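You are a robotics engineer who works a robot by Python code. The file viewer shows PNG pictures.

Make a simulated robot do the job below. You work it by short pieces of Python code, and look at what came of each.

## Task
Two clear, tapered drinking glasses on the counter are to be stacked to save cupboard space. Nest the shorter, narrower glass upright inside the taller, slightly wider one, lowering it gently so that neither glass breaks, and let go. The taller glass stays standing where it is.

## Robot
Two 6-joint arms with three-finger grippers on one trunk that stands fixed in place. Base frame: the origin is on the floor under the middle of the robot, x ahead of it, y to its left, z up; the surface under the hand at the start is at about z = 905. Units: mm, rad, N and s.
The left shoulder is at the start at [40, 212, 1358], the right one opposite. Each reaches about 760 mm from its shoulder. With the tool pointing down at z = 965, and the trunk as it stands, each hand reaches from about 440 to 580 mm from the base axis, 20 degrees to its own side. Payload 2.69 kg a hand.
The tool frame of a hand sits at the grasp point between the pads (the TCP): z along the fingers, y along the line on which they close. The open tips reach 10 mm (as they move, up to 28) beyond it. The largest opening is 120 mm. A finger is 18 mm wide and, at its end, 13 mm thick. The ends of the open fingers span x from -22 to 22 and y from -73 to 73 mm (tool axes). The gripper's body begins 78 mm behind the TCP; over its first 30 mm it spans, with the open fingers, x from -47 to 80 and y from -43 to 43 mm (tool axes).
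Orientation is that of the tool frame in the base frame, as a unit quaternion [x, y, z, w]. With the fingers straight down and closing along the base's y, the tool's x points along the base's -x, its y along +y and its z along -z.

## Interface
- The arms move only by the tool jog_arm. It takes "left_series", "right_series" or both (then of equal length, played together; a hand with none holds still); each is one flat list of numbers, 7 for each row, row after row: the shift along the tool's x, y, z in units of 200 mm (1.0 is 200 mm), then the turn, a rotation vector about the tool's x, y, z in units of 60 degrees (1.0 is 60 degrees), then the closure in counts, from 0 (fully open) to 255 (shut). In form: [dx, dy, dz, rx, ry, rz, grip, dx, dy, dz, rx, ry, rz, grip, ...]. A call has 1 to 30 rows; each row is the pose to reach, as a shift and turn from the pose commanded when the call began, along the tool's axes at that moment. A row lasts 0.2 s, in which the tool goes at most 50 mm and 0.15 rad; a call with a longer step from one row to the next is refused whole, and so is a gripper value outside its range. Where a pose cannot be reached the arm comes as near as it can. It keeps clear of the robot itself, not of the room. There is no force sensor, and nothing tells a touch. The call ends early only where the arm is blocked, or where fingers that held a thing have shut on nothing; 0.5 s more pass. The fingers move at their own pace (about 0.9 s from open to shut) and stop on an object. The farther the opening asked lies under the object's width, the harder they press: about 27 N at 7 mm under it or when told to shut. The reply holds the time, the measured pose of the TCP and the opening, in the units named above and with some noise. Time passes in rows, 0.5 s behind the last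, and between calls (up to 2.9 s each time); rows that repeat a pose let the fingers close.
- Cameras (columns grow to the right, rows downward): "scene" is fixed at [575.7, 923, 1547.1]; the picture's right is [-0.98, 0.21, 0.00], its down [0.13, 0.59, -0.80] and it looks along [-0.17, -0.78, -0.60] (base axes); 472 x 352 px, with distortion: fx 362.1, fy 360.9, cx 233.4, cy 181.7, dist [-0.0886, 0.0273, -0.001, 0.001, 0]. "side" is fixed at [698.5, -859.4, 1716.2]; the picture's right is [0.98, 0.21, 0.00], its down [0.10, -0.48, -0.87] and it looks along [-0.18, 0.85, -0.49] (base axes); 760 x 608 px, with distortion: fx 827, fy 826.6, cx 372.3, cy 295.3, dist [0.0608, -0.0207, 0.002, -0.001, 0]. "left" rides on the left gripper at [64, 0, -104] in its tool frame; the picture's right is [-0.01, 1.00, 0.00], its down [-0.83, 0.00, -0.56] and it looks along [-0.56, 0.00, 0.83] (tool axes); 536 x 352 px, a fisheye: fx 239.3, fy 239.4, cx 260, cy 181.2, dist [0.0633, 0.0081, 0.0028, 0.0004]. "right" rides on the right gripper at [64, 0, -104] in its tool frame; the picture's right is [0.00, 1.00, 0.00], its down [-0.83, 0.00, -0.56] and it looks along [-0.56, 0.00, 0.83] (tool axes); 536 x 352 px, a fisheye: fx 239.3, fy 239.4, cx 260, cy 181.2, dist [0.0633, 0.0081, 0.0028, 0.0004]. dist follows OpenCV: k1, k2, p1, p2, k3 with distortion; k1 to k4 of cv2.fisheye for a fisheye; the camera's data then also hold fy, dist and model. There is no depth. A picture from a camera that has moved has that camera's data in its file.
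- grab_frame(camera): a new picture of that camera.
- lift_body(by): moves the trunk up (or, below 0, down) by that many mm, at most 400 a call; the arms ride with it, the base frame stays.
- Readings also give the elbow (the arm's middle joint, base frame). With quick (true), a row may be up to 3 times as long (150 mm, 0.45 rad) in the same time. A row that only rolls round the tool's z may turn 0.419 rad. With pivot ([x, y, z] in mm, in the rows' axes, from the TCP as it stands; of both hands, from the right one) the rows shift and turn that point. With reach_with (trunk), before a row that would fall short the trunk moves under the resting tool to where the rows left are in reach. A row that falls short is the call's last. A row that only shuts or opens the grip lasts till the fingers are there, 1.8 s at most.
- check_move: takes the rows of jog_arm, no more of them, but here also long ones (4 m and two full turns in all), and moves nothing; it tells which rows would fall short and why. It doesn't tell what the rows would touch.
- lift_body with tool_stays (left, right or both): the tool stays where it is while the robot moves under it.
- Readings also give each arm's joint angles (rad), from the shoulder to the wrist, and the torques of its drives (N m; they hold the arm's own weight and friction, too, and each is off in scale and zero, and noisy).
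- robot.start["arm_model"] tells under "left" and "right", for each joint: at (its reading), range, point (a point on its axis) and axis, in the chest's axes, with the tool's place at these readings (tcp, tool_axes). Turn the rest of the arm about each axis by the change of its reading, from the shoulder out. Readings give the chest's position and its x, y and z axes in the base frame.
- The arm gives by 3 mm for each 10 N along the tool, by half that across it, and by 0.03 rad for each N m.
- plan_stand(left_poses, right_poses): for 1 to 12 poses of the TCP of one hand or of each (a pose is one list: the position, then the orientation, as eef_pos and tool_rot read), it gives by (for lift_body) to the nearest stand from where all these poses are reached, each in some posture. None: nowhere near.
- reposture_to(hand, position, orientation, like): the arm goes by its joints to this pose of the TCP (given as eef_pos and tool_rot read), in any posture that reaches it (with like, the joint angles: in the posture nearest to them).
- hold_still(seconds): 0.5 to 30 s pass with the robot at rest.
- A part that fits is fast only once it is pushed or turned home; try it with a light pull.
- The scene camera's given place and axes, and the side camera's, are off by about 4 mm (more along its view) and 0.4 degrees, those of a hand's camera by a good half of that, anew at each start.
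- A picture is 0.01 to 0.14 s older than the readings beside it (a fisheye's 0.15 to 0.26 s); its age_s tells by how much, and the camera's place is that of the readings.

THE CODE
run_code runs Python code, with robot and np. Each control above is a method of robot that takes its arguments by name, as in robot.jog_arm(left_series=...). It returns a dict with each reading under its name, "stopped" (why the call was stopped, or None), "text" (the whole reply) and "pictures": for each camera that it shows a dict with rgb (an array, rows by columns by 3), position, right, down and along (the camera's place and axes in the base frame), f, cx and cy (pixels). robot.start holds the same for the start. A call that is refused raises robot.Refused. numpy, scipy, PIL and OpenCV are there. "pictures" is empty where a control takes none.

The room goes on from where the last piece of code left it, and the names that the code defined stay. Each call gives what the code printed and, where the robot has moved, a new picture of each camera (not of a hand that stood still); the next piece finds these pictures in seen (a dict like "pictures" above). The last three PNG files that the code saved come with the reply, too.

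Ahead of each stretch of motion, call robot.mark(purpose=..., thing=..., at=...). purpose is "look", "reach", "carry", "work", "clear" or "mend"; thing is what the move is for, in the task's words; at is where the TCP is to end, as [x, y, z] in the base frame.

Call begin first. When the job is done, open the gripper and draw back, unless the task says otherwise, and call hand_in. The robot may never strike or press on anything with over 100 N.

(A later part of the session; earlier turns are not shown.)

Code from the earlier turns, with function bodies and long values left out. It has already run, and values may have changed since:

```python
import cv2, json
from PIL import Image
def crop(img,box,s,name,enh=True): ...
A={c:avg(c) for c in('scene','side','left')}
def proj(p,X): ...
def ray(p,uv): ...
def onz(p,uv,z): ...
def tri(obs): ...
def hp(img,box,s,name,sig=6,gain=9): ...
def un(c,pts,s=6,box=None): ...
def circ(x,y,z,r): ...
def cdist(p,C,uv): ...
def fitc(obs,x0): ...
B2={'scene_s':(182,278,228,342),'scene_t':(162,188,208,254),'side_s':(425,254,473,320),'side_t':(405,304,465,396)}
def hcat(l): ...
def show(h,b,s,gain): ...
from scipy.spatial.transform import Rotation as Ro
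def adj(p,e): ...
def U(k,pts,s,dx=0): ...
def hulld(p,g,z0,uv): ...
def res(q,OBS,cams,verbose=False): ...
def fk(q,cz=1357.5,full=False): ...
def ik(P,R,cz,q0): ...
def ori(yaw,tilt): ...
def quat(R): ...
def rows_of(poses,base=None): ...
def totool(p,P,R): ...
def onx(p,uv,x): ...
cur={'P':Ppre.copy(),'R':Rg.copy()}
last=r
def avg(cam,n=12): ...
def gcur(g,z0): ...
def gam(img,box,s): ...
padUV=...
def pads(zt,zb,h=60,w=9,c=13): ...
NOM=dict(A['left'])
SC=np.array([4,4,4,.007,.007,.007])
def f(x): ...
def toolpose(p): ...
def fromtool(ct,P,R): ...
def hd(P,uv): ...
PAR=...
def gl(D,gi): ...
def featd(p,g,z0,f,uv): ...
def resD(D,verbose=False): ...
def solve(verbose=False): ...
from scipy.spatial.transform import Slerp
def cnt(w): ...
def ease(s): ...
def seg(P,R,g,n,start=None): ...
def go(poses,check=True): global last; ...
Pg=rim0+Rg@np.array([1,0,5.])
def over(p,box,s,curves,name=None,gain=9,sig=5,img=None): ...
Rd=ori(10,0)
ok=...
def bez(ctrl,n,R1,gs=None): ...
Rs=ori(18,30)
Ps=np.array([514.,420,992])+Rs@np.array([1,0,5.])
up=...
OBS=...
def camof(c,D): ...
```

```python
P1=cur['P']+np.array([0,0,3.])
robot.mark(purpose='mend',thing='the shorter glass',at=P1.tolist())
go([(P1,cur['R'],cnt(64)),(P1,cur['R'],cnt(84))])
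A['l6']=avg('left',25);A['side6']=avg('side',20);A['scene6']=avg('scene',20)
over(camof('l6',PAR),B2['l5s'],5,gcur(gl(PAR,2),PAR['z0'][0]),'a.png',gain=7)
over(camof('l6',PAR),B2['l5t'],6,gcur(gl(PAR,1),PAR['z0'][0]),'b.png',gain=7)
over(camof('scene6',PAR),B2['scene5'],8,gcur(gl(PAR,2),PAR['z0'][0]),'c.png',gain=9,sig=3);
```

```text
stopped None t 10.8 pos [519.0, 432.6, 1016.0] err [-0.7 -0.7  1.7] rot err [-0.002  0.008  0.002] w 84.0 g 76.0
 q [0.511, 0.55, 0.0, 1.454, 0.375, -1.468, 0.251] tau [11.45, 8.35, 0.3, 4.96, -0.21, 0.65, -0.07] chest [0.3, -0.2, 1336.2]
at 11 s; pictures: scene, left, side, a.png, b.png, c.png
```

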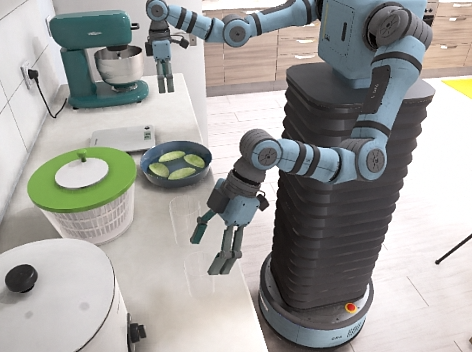

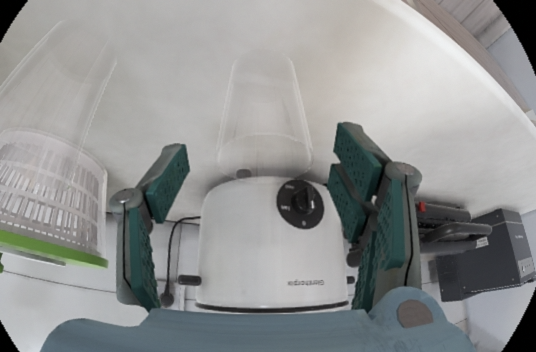

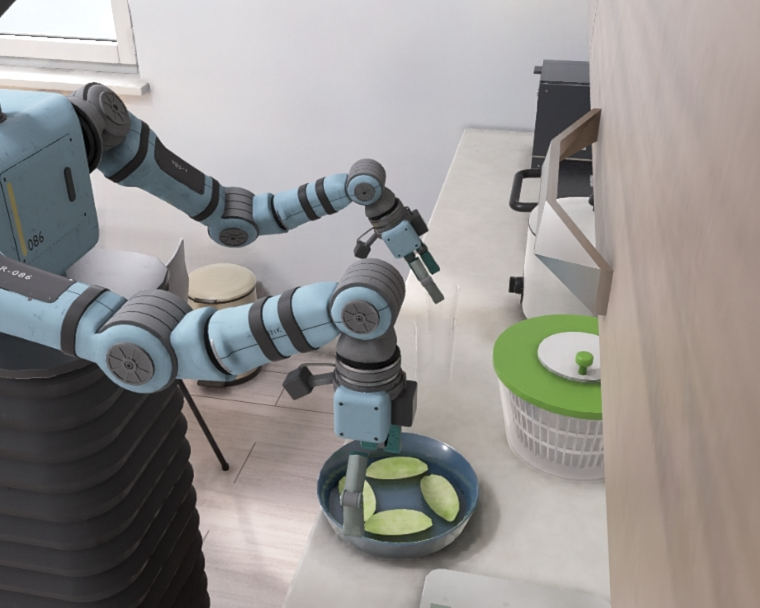

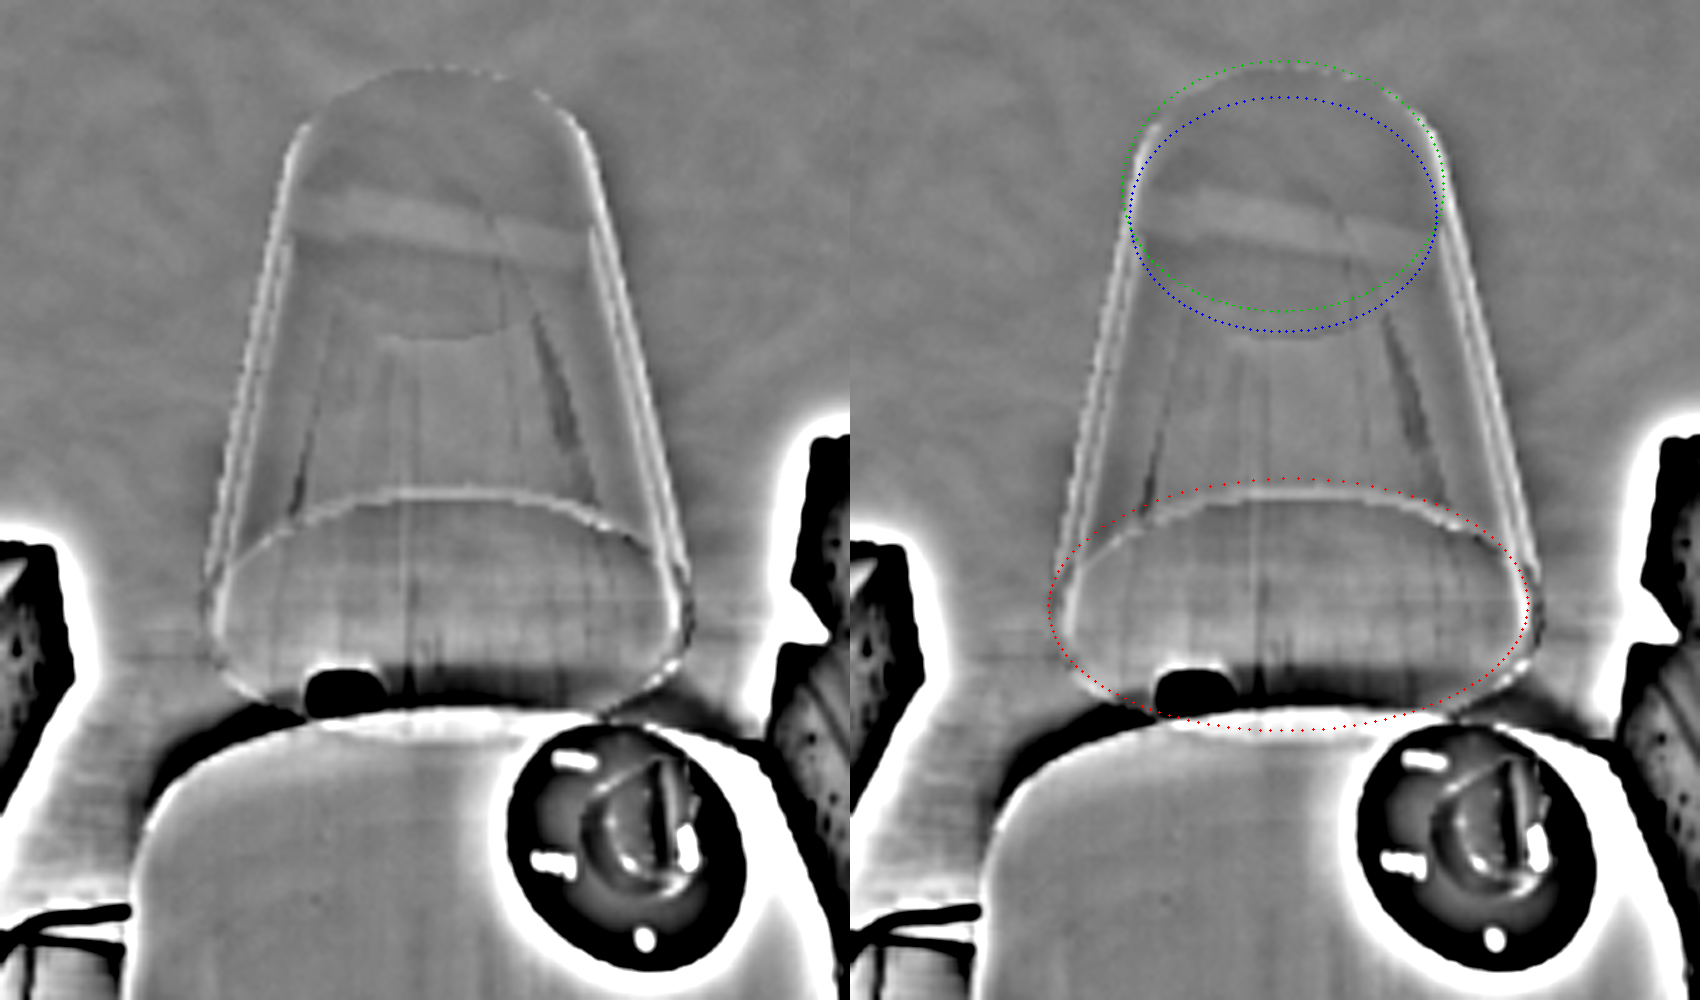

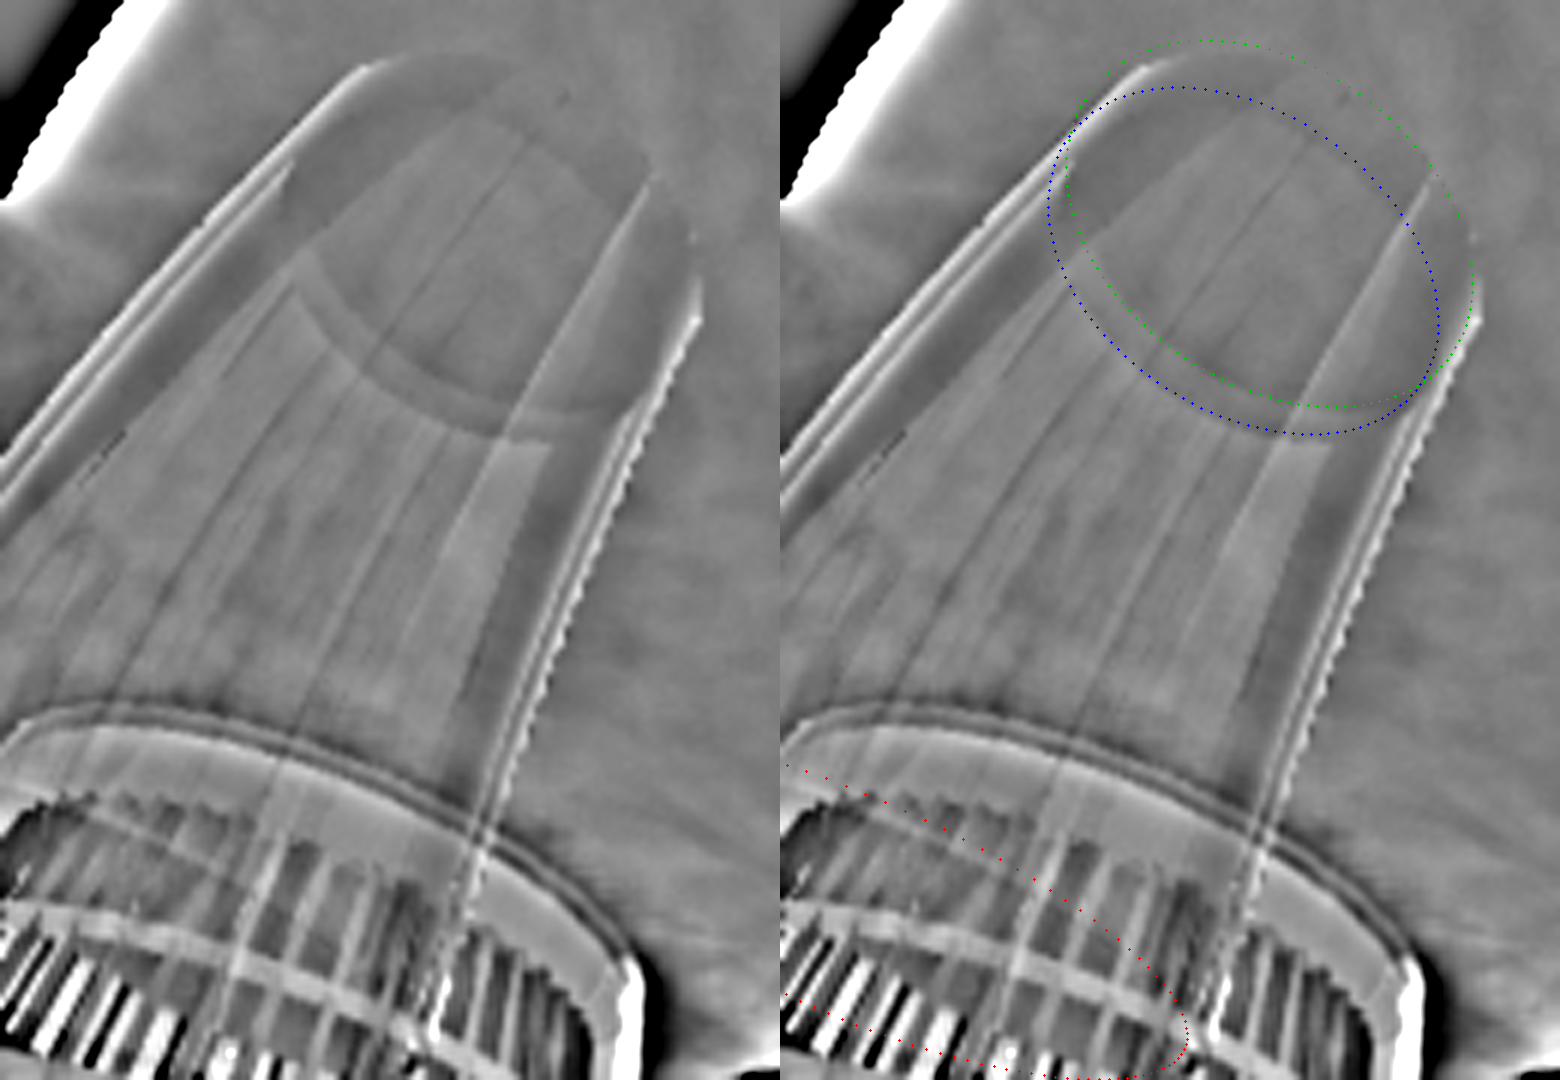

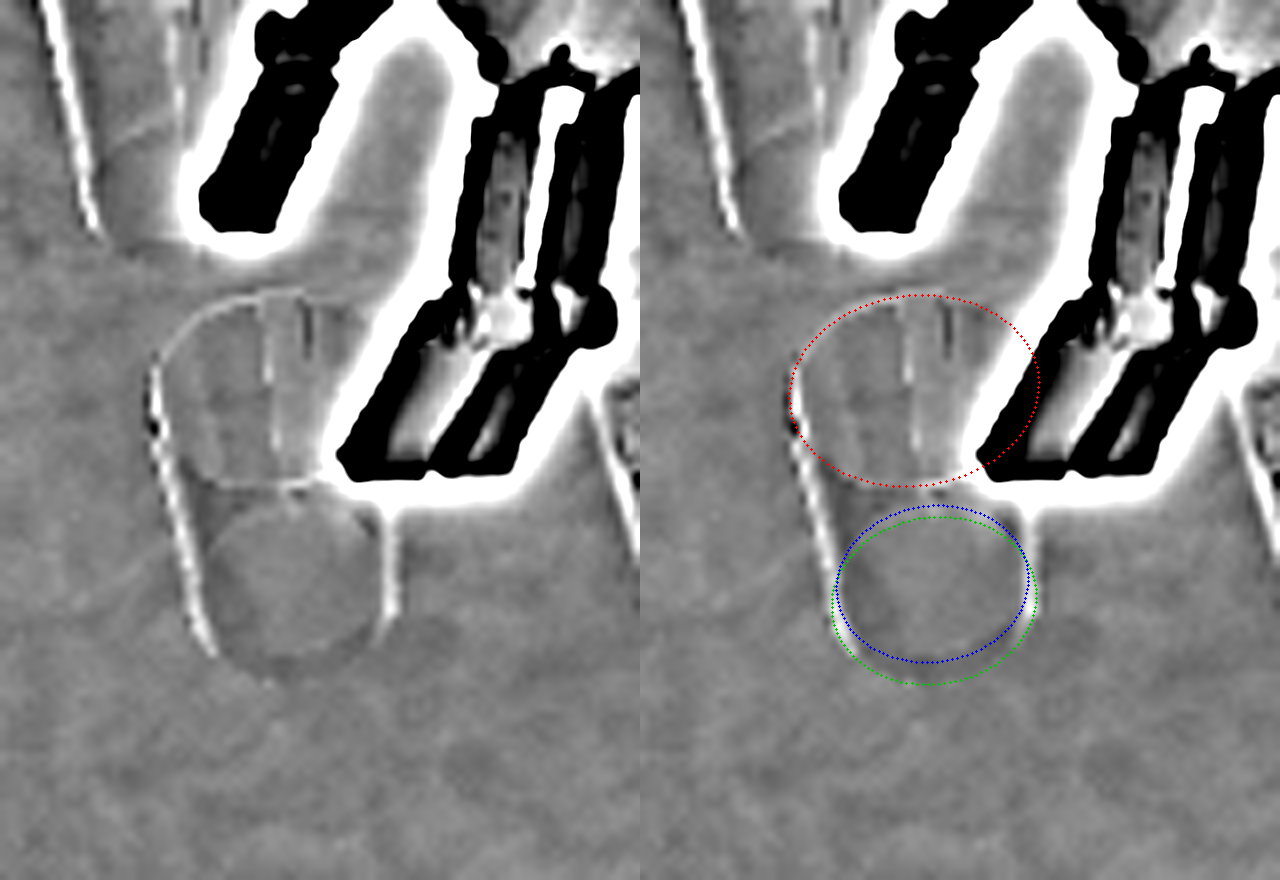

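```python
OBS=[o for o in OBS if o[0]!='l5']; PAR.pop('v_l5'); PAR['v_l6']=np.zeros(6)
OBS+=[('l6',2,'rim',U('l5s',[(207,610),(235,562),(280,527),(340,503),(410,493),(470,492),(540,503),(605,526),(650,553),(686,610),(675,665),(640,698),(600,718),(520,738),(440,742),(360,735),(255,697),(222,668)],5)),
('l6',2,'bot',U('l5s',[(305,122),(340,93),(400,72),(440,68),(490,75),(540,95),(575,122)],5)),
('l6',2,'floor',U('l5s',[(385,333),(440,339),(490,332),(530,313)],5)),
('l6',2,'wall',U('l5s',[(283,160),(258,260),(235,380),(215,490),(205,560),(597,160),(622,270),(648,380),(672,490),(688,570)],5)),
('l6',1,'bot',U('l5t',[(365,66),(410,53),(480,56),(620,135),(655,168),(693,240),(700,300),(313,245),(360,315),(420,368),(500,402),(580,413)],6)),
('l6',1,'floor',U('l5t',[(297,287),(340,350),(400,398),(470,432),(540,445),(470,108),(550,150),(610,205)],6)),
('l6',1,'wall',U('l5t',[(340,77),(205,212),(100,328),(5,438),(697,335),(650,430),(578,600),(520,760),(478,900)],6)),
('l6',1,'rim',U('l5t',[(100,815),(210,862),(432,1040)],6)),
('scene6',2,'rim',U('scene5',[(200,315),(240,298),(280,292),(330,300)],8))]
PAR['misc']=np.array([2.2,.6])
def featd(p,g,z0,f,uv,m=None):
    m=PAR['misc'] if m is None else m
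    if f=='rim': return hd(proj(p,circ(g[0],g[1],z0+g[2]-.5,g[3]-m[0]/2)),uv)
    if f=='bot': return hd(proj(p,circ(g[0],g[1],z0,g[4])),uv)
    if f=='floor': return hd(proj(p,circ(g[0],g[1],z0+g[5],g[4]+(g[3]-g[4])*g[5]/g[2]-m[0])),uv)
    if f=='wall': return hd(proj(p,np.vstack([circ(g[0],g[1],z0+g[2]*t,g[4]+(g[3]-g[4])*t) for t in (0,1)])),uv)-m[1] if p['model']!='fisheye' else walld(p,g,z0,uv)-m[1]
def walld(p,g,z0,uv):
    # signed angular distance (px) from the cone's two tangent planes
    k=(g[3]-g[4])/g[2]; apex=np.array([g[0],g[1],z0-g[4]/k]); o=np.array(p['position'])-apex
    rho=np.hypot(o[0],o[1]);ph=np.arctan2(o[1],o[0]);da=np.arccos(np.clip(k*o[2]/rho,-1,1))
    N=np.array([[np.cos(ph+s*da),np.sin(ph+s*da),-k] for s in(1,-1)])/np.hypot(1,k)
    return (ray(p,uv)@N.T).max(1)*p['f']*1.05
def resD(D,verbose=False):
    out=[(D['z0']-905)/1.5,(D['misc']-[2.2,.6])/[.5,.3]]+[D[k] for k in D if k in('scene','side','mount') or k.startswith('v_')]
    pd_=D['pad'];out.append((pd_-[9.5,-39,60,9,13])/[1.5,9,.4,.5,.5])
    out.append(((proj(adj(NOM,D['mount']*SC*.5),pads(*pd_))-padUV)/.8).ravel())
    Cs={c:camof(c,D) for c in set(o[0] for o in OBS)}
    for c,gi,f,uv in OBS:
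        d=featd(Cs[c],gl(D,gi),D['z0'][0],f,uv,D['misc'])
        if verbose and c[0]=='l': print(c,gi,f,d.round(1))
        out.append(d/.5)
    return np.concatenate(out)
solve(True)
```

```text
left 0 rim [-0.6  0.7  0.1  0.2 -0.2 -0.8]
left 1 rim [-0.7  0.2 -0.2 -0.2  0.1 -0.1 -0.9 -0.1 -0.2  0.2  0.1]
left 0 bot [-0.1  0.2 -0.2 -1. ]
left 1 bot [-0.5 -0.   0.2 -0.1 -0.5]
l2 0 rim [ 0.1  0.3 -0.2  0.1 -0.5  0.2  0.2  0.3  0.3 -0.   0.   0.1  0.1  0.5  0.2  0.4 -0.1 -0.3 -0.3 -0.   0.6]
l2 0 bot [ 0.4 -0.1  0.  -0.   0.  -0.2  0.1]
l2 0 floor [-0.1 -0.3 -0.4 -0.6 -0.7 -0.6 -0.4 -0.2  0.1 -0.6]
l2 0 wall [ 0.5  0.   0.2  0.  -0.   0.2  0.4  0.  -0.1 -0.3]
l2 1 wall [-0.4  0.1 -0.2 -0.3  0.2  0.6]
l2 1 floor [-0.2  0.1 -0. ]
l3 0 rim [-0.6 -0.6 -0.3  0.1  0.5  0.3  0.2  0.3  0.3  0.1 -0.1 -0.2 -0.2 -0.1  0.7  1.6]
l3 0 bot [ 0.   0.2 -0.2 -0.1 -0.2  0.3  0.5]
l3 0 floor [ 0.2 -0.1 -0.3 -0.1  0.5  0.7 -0.3]
l3 0 wall [ 0.   0.1 -0.3 -0.1  0.1  1.   0.1 -0.4 -0.9 -0.8]
l6 2 rim [-0.3 -0.2  0.5  0.8  0.4  0.4 -0.1 -0.5 -0.3  0.   1.2  1.2  1.   0.3 -0.2 -0.2 -0.   0. ]
l6 2 bot [ 0.4  0.2 -0.2 -0.2 -0.3 -0.   0.6]
l6 2 floor [ 0.1 -0.1 -0.1 -0.5]
l6 2 wall [ 0.   0.7  0.4  0.1 -0.5  0.5  0.  -0.  -0.2 -0.4]
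l6 1 bot [ 0.1 -0.1 -0.2 -0.7  0.   0.1 -0.  -0.  -0.2  0.1 -0.2  0.2]
l6 1 floor [ 0.   0.1 -0.1  0.2  0.7  0.8  0.2  0.1]
l6 1 wall [ 0.3  0.  -0.2  0.1  0.3 -0.2 -0.4 -0.3  0.2]
l6 1 rim [-0.5  0.3  2.4]
sdim [86.57 31.99 26.77  8.74] +- [0.4 0.2 0.2 0.4]
tdim [111.06  36.27  30.82   8.86] +- [0.4 0.2 0.2 0.3]
xy0 [542.97 526.7 ] +- [1.1 0.8]
xy1 [551.48 290.4 ] +- [1.1 0.9]
z0 [905.17] +- [1.2]
scene [ 0.67 -0.51 -0.64 -0.42  0.08 -0.96] +- [0.6 0.5 0.7 0.4 0.5 0.4]
side [ 0.83 -0.02 -0.19 -0.75  0.62  0.44] +- [0.9 0.8 0.8 0.3 0.6 0.4]
mount [-0.35  0.45  1.23  0.39  1.34 -0.64] +- [0.3 0.2 0.7 0.5 0.6 0.6]
pad [  6.47 -40.66  60.42   8.61  12.86] +- [1.5 1.3 0.5 0.2 0.2]
v_left [ 0.27 -0.07  0.47  0.08 -0.32 -0.33] +- [0.9 0.9 1.  0.8 0.8 0.8]
v_l2 [-0.31  1.48  0.1   1.41 -0.05  0.66] +- [0.7 0.9 0.7 0.8 0.7 0.8]
xy2 [542.22 444.27] +- [1.1 0.8]
v_l3 [-0.63 -0.52  0.91 -0.37  0.5  -0.05] +- [0.7 0.7 0.7 0.7 0.7 1. ]
v_l6 [ 0.28 -0.38 -2.04 -0.26  0.12 -0.69] +- [0.7 0.7 0.7 0.6 0.7 0.8]
misc [2.72 0.22] +- [0.2 0.1]
at 11 s; pictures: none, as the robot has not moved
```

```python
Rg2=ori(20,33); off2=np.array([7.5,0,15.])
Pg2=np.r_[PAR['xy2'],991.7]+Rg2@off2
robot.mark(purpose='mend',thing='the shorter glass',at=Pg2.tolist())
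go(seg(Pg2,Rg2,cnt(84),5)+[(Pg2,Rg2,cnt(w)) for w in (76,69,63,56.5)])
A['l7']=avg('left',15)
over(camof('l7',PAR),(175,20,350,230),4,gcur(gl(PAR,2),PAR['z0'][0]),'a.png',gain=7);
```

```text
stopped None t 13.8 pos [543.2, 443.7, 975.5] err [-0.8 -1.2  0.5] rot err [-0.005  0.001 -0.001] w 62.3 g 135.0
 q [0.541, 0.497, 0.0, 1.227, 0.335, -1.239, 0.187] tau [11.08, 7.17, 0.38, 5.34, -0.14, 0.91, -0.04] chest [0.1, -0.2, 1336.2]
at 14 s; pictures: scene, left, side, a.png
```

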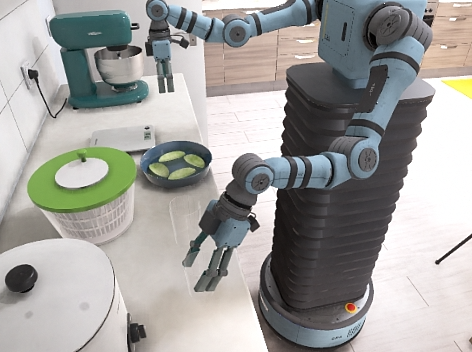

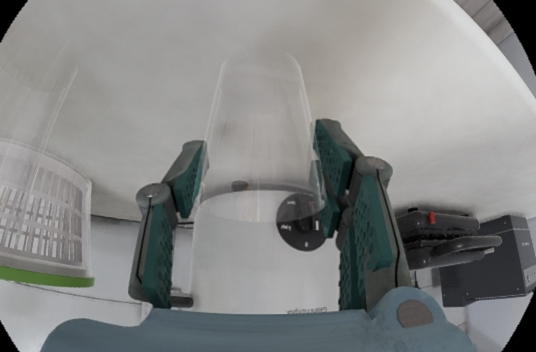

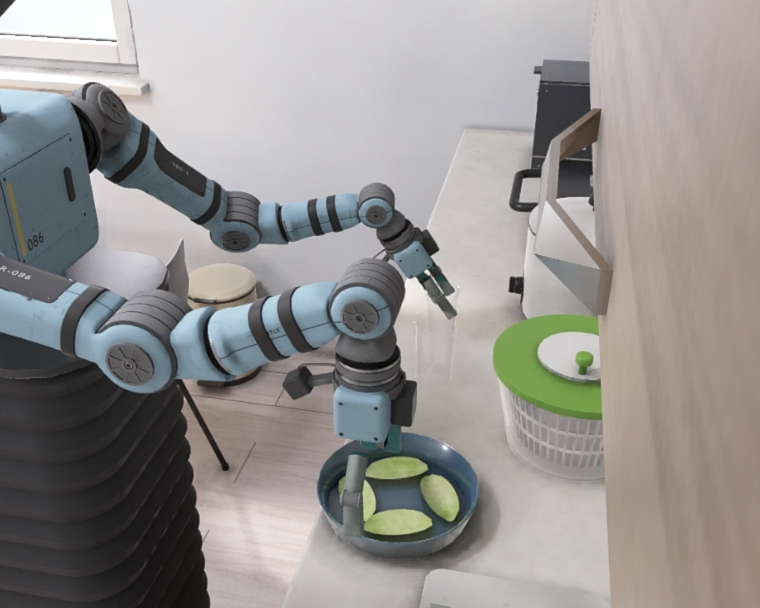

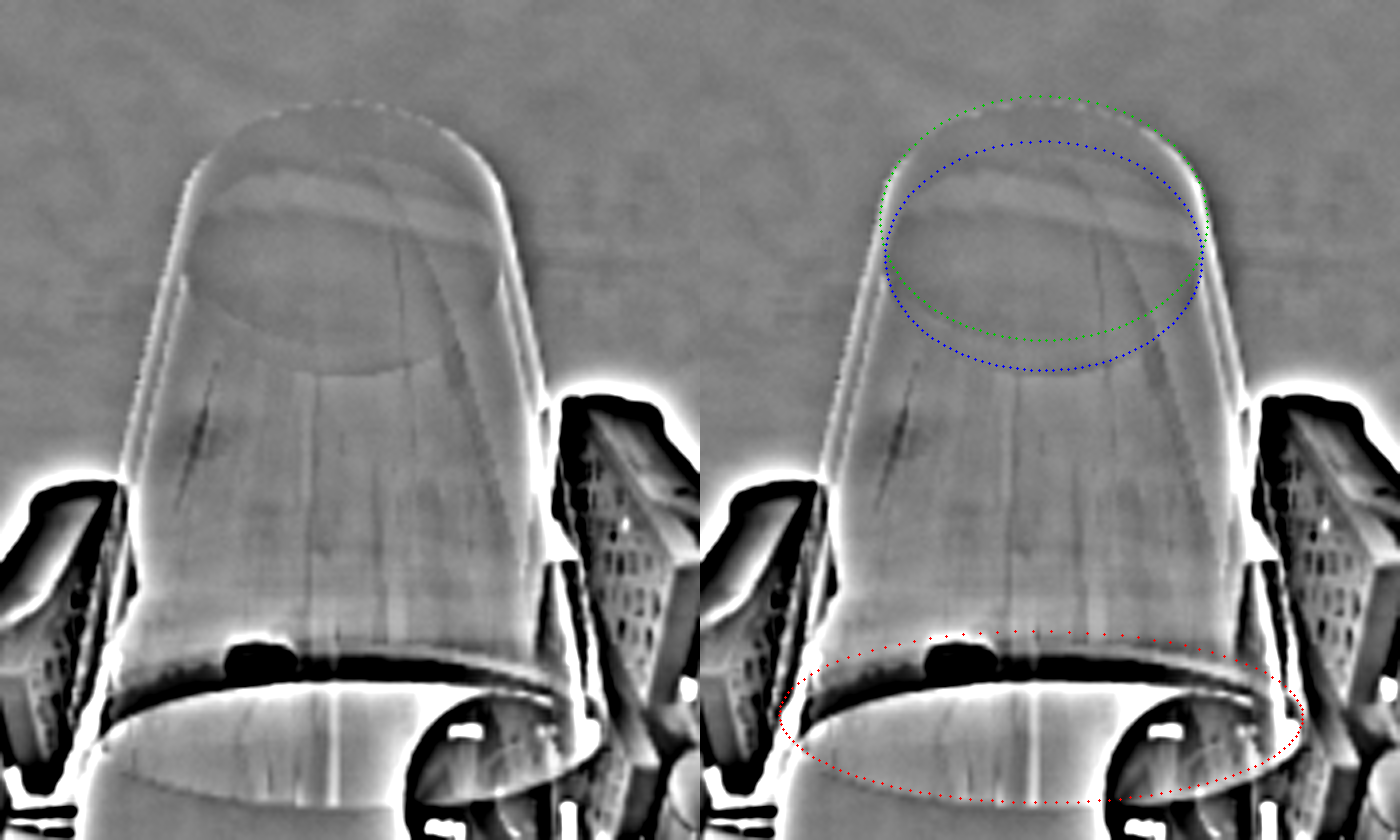

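```python
Ps=np.array([514.,421,991.7])+Rg2@off2
robot.mark(purpose='carry',thing='the shorter glass',at=Ps.tolist())
go(bez([Pg2,Pg2+11*up,Ps+9*up,Ps+5*up],7,Rg2))
A['l8']=avg('left',15)
bx=(175,20,350,230)
Image.fromarray(hcat([hp(A['l7']['rgb'],bx,4,None,5,7),hp(A['l8']['rgb'],bx,4,None,5,7)])).save('a.png')
```

```text
stopped None t 15.5 pos [516.3, 420.8, 979.4] err [ 0.5 -0.8 -0.6] rot err [-0.005  0.001 -0.001] w 62.3 g 135.0
 q [0.419, 0.506, 0.0, 1.461, 0.328, -1.339, 0.284] tau [11.46, 7.29, 0.22, 5.44, -0.31, 0.95, -0.07] chest [0.4, -0.0, 1336.2]
at 16 s; pictures: scene, left, side, a.png
```

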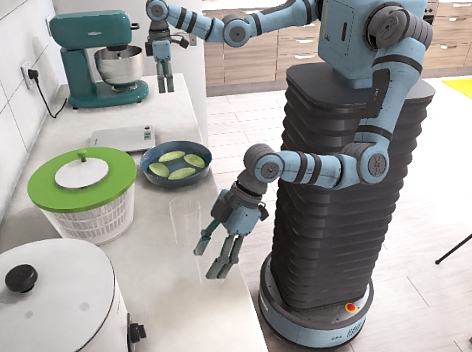

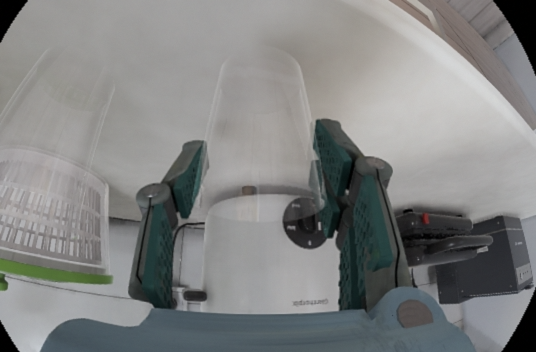

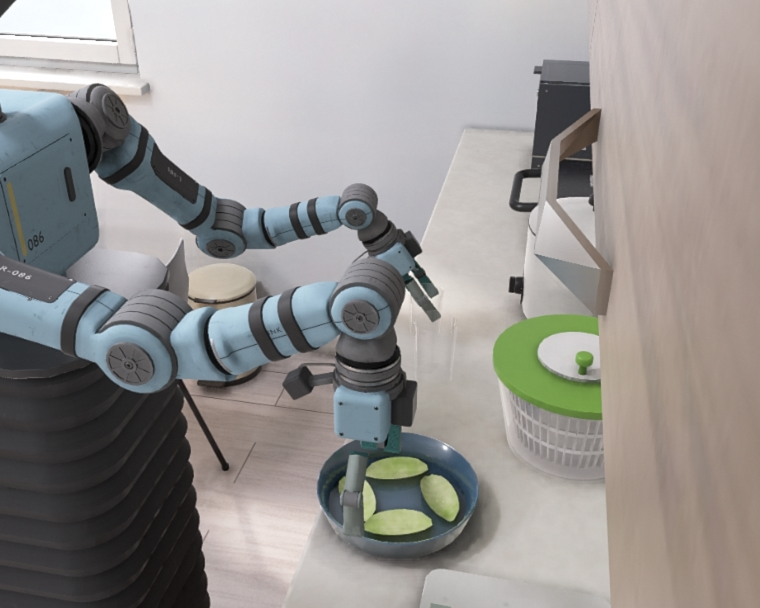

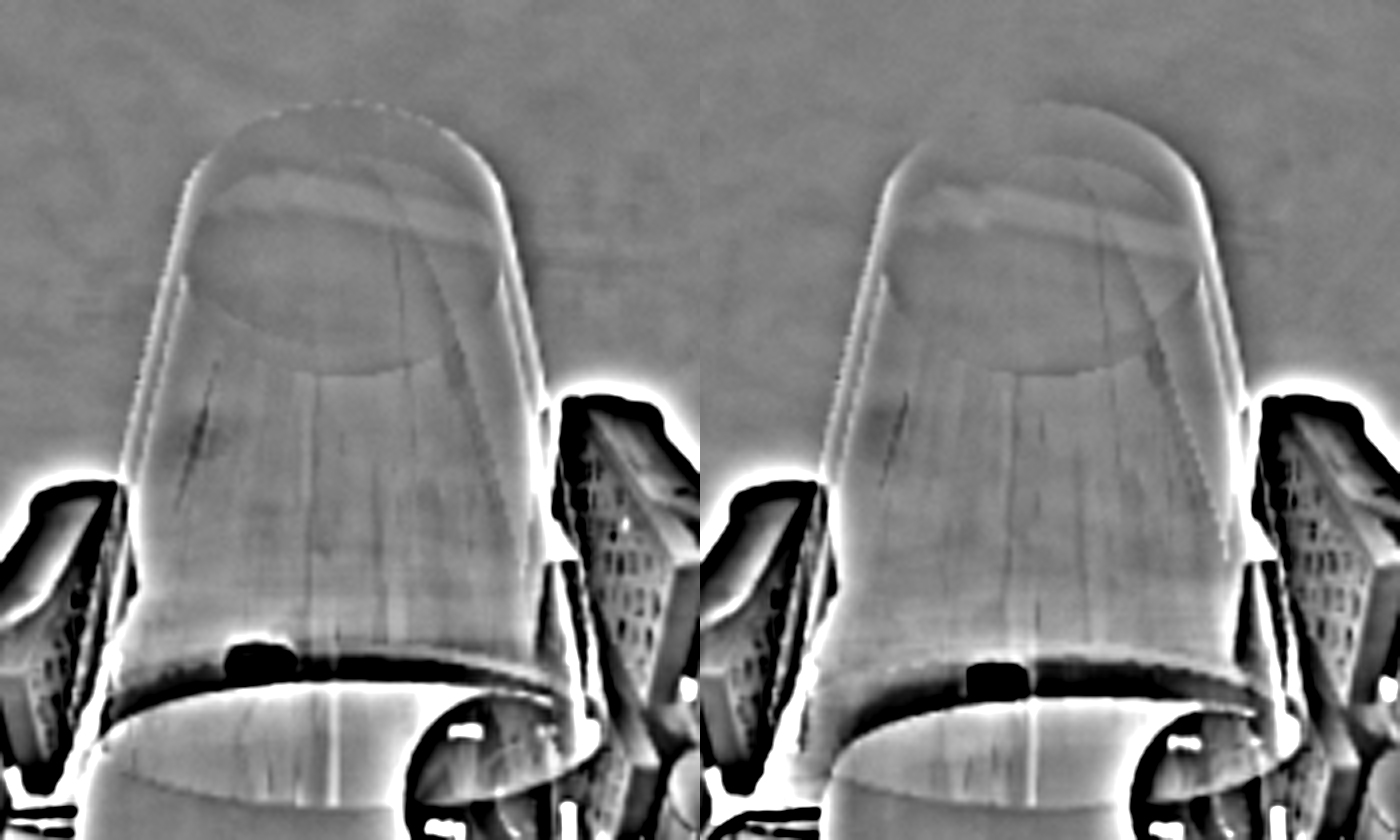

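```python
go(seg(Ps+.1*up,Rg2,cur['g'],3)+[(Ps+.1*up,Rg2,cnt(66)),(Ps+.1*up,Rg2,cnt(82))])
if last['stopped'] is None and last['left_width']>75:
    Rd=ori(10,0)
    Ph=np.array([514.,421,1034])-Rd[:,1]*4.5
    robot.mark(purpose='reach',thing='the inside of the shorter glass',at=[Ph[0],Ph[1],992.])
    ps=seg(Ph,Rd,cur['g'],9)
    ps[-1]=(ps[-1][0],ps[-1][1],cnt(3)); ps[-2]=(ps[-2][0],ps[-2][1],cnt(60))
    print([round(p[0][2]) for p in ps])
    go(ps)
```

```text
stopped None t 16.8 pos [514.9, 421.5, 976.0] err [-0.9 -0.1  0.9] rot err [-0.005  0.001 -0.001] w 81.7 g 81.0
 q [0.412, 0.504, 0.0, 1.452, 0.328, -1.325, 0.283] tau [10.73, 7.26, 0.28, 5.14, -0.28, 0.77, -0.08] chest [0.3, -0.1, 1336.2]
[977, 982, 990, 999, 1010, 1019, 1027, 1032, 1034]
stopped None t 19.2 pos [513.5, 414.6, 1035.0] err [-1.3 -2.   1. ] rot err [-0.002  0.004  0.002] w 3.2 g 249.0
 q [1.087, 0.419, 0.0, 0.641, 0.195, -1.766, -0.162] tau [14.39, 4.17, 0.43, 5.01, 0.06, 0.05, -0.07] chest [0.2, -0.1, 1336.2]
at 19 s; pictures: scene, left, side
```

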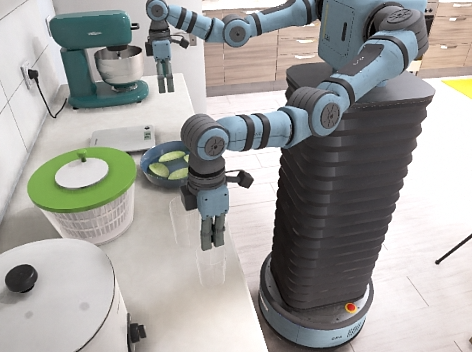

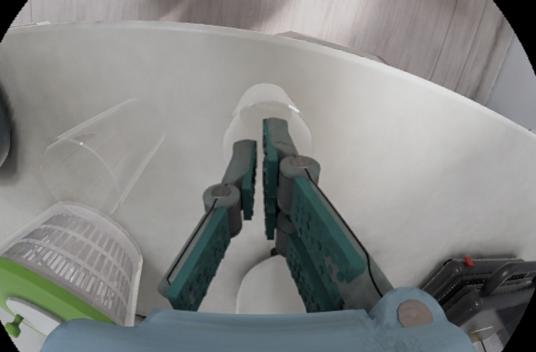

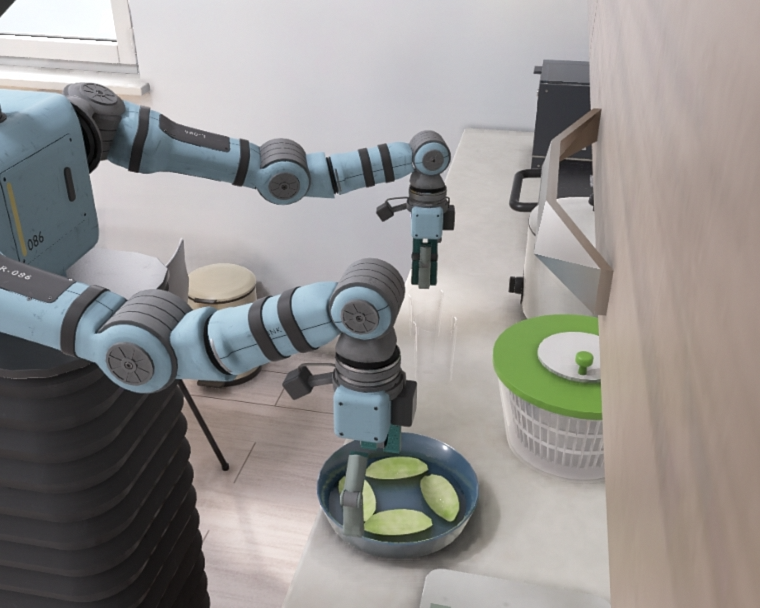

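```python
A['l9']=avg('left',30);A['side9']=avg('side',20);A['scene9']=avg('scene',20)
B2['l9s']=(200,72,330,202);B2['l9t']=(25,85,180,230)
over(camof('l9',PAR),B2['l9s'],7,gcur(np.r_[514,421,PAR['sdim']],PAR['z0'][0]),'a.png',img=np.clip((cv2.resize(A['l9']['rgb'][72:202,200:330],None,fx=7,fy=7,interpolation=cv2.INTER_CUBIC)-120)*3.5,0,255).astype(np.uint8))
over(camof('l9',PAR),B2['l9t'],6,gcur(gl(PAR,1),PAR['z0'][0]),'b.png',gain=10)
def hpm(img,box,s,thr,sig=4,gain=10):
    g=np.asarray(img).astype(np.float32).mean(2)
    m=cv2.dilate((g<thr).astype(np.uint8),np.ones((5,5),np.uint8));w=(1-m).astype(np.float32)
    bg=cv2.GaussianBlur(g*w,(0,0),sig)/np.maximum(cv2.GaussianBlur(w,(0,0),sig),1e-4)
    bg[cv2.GaussianBlur(w,(0,0),sig)<1e-3]=255
    return show(g-bg,box,s,gain)
B2['scene9']=(180,215,245,305);B2['side9']=(395,255,465,355)
g3=gcur(np.r_[514,421,PAR['sdim']],PAR['z0'][0])
a=over(camof('scene9',PAR),B2['scene9'],8,g3,img=hpm(A['scene9']['rgb'],B2['scene9'],8,160))
b=over(camof('side9',PAR),B2['side9'],7,g3,img=hpm(A['side9']['rgb'],B2['side9'],7,160))
Image.fromarray(hcat([*a,*b])).save('c.png')
```

```text
at 19 s; pictures: a.png, b.png
```

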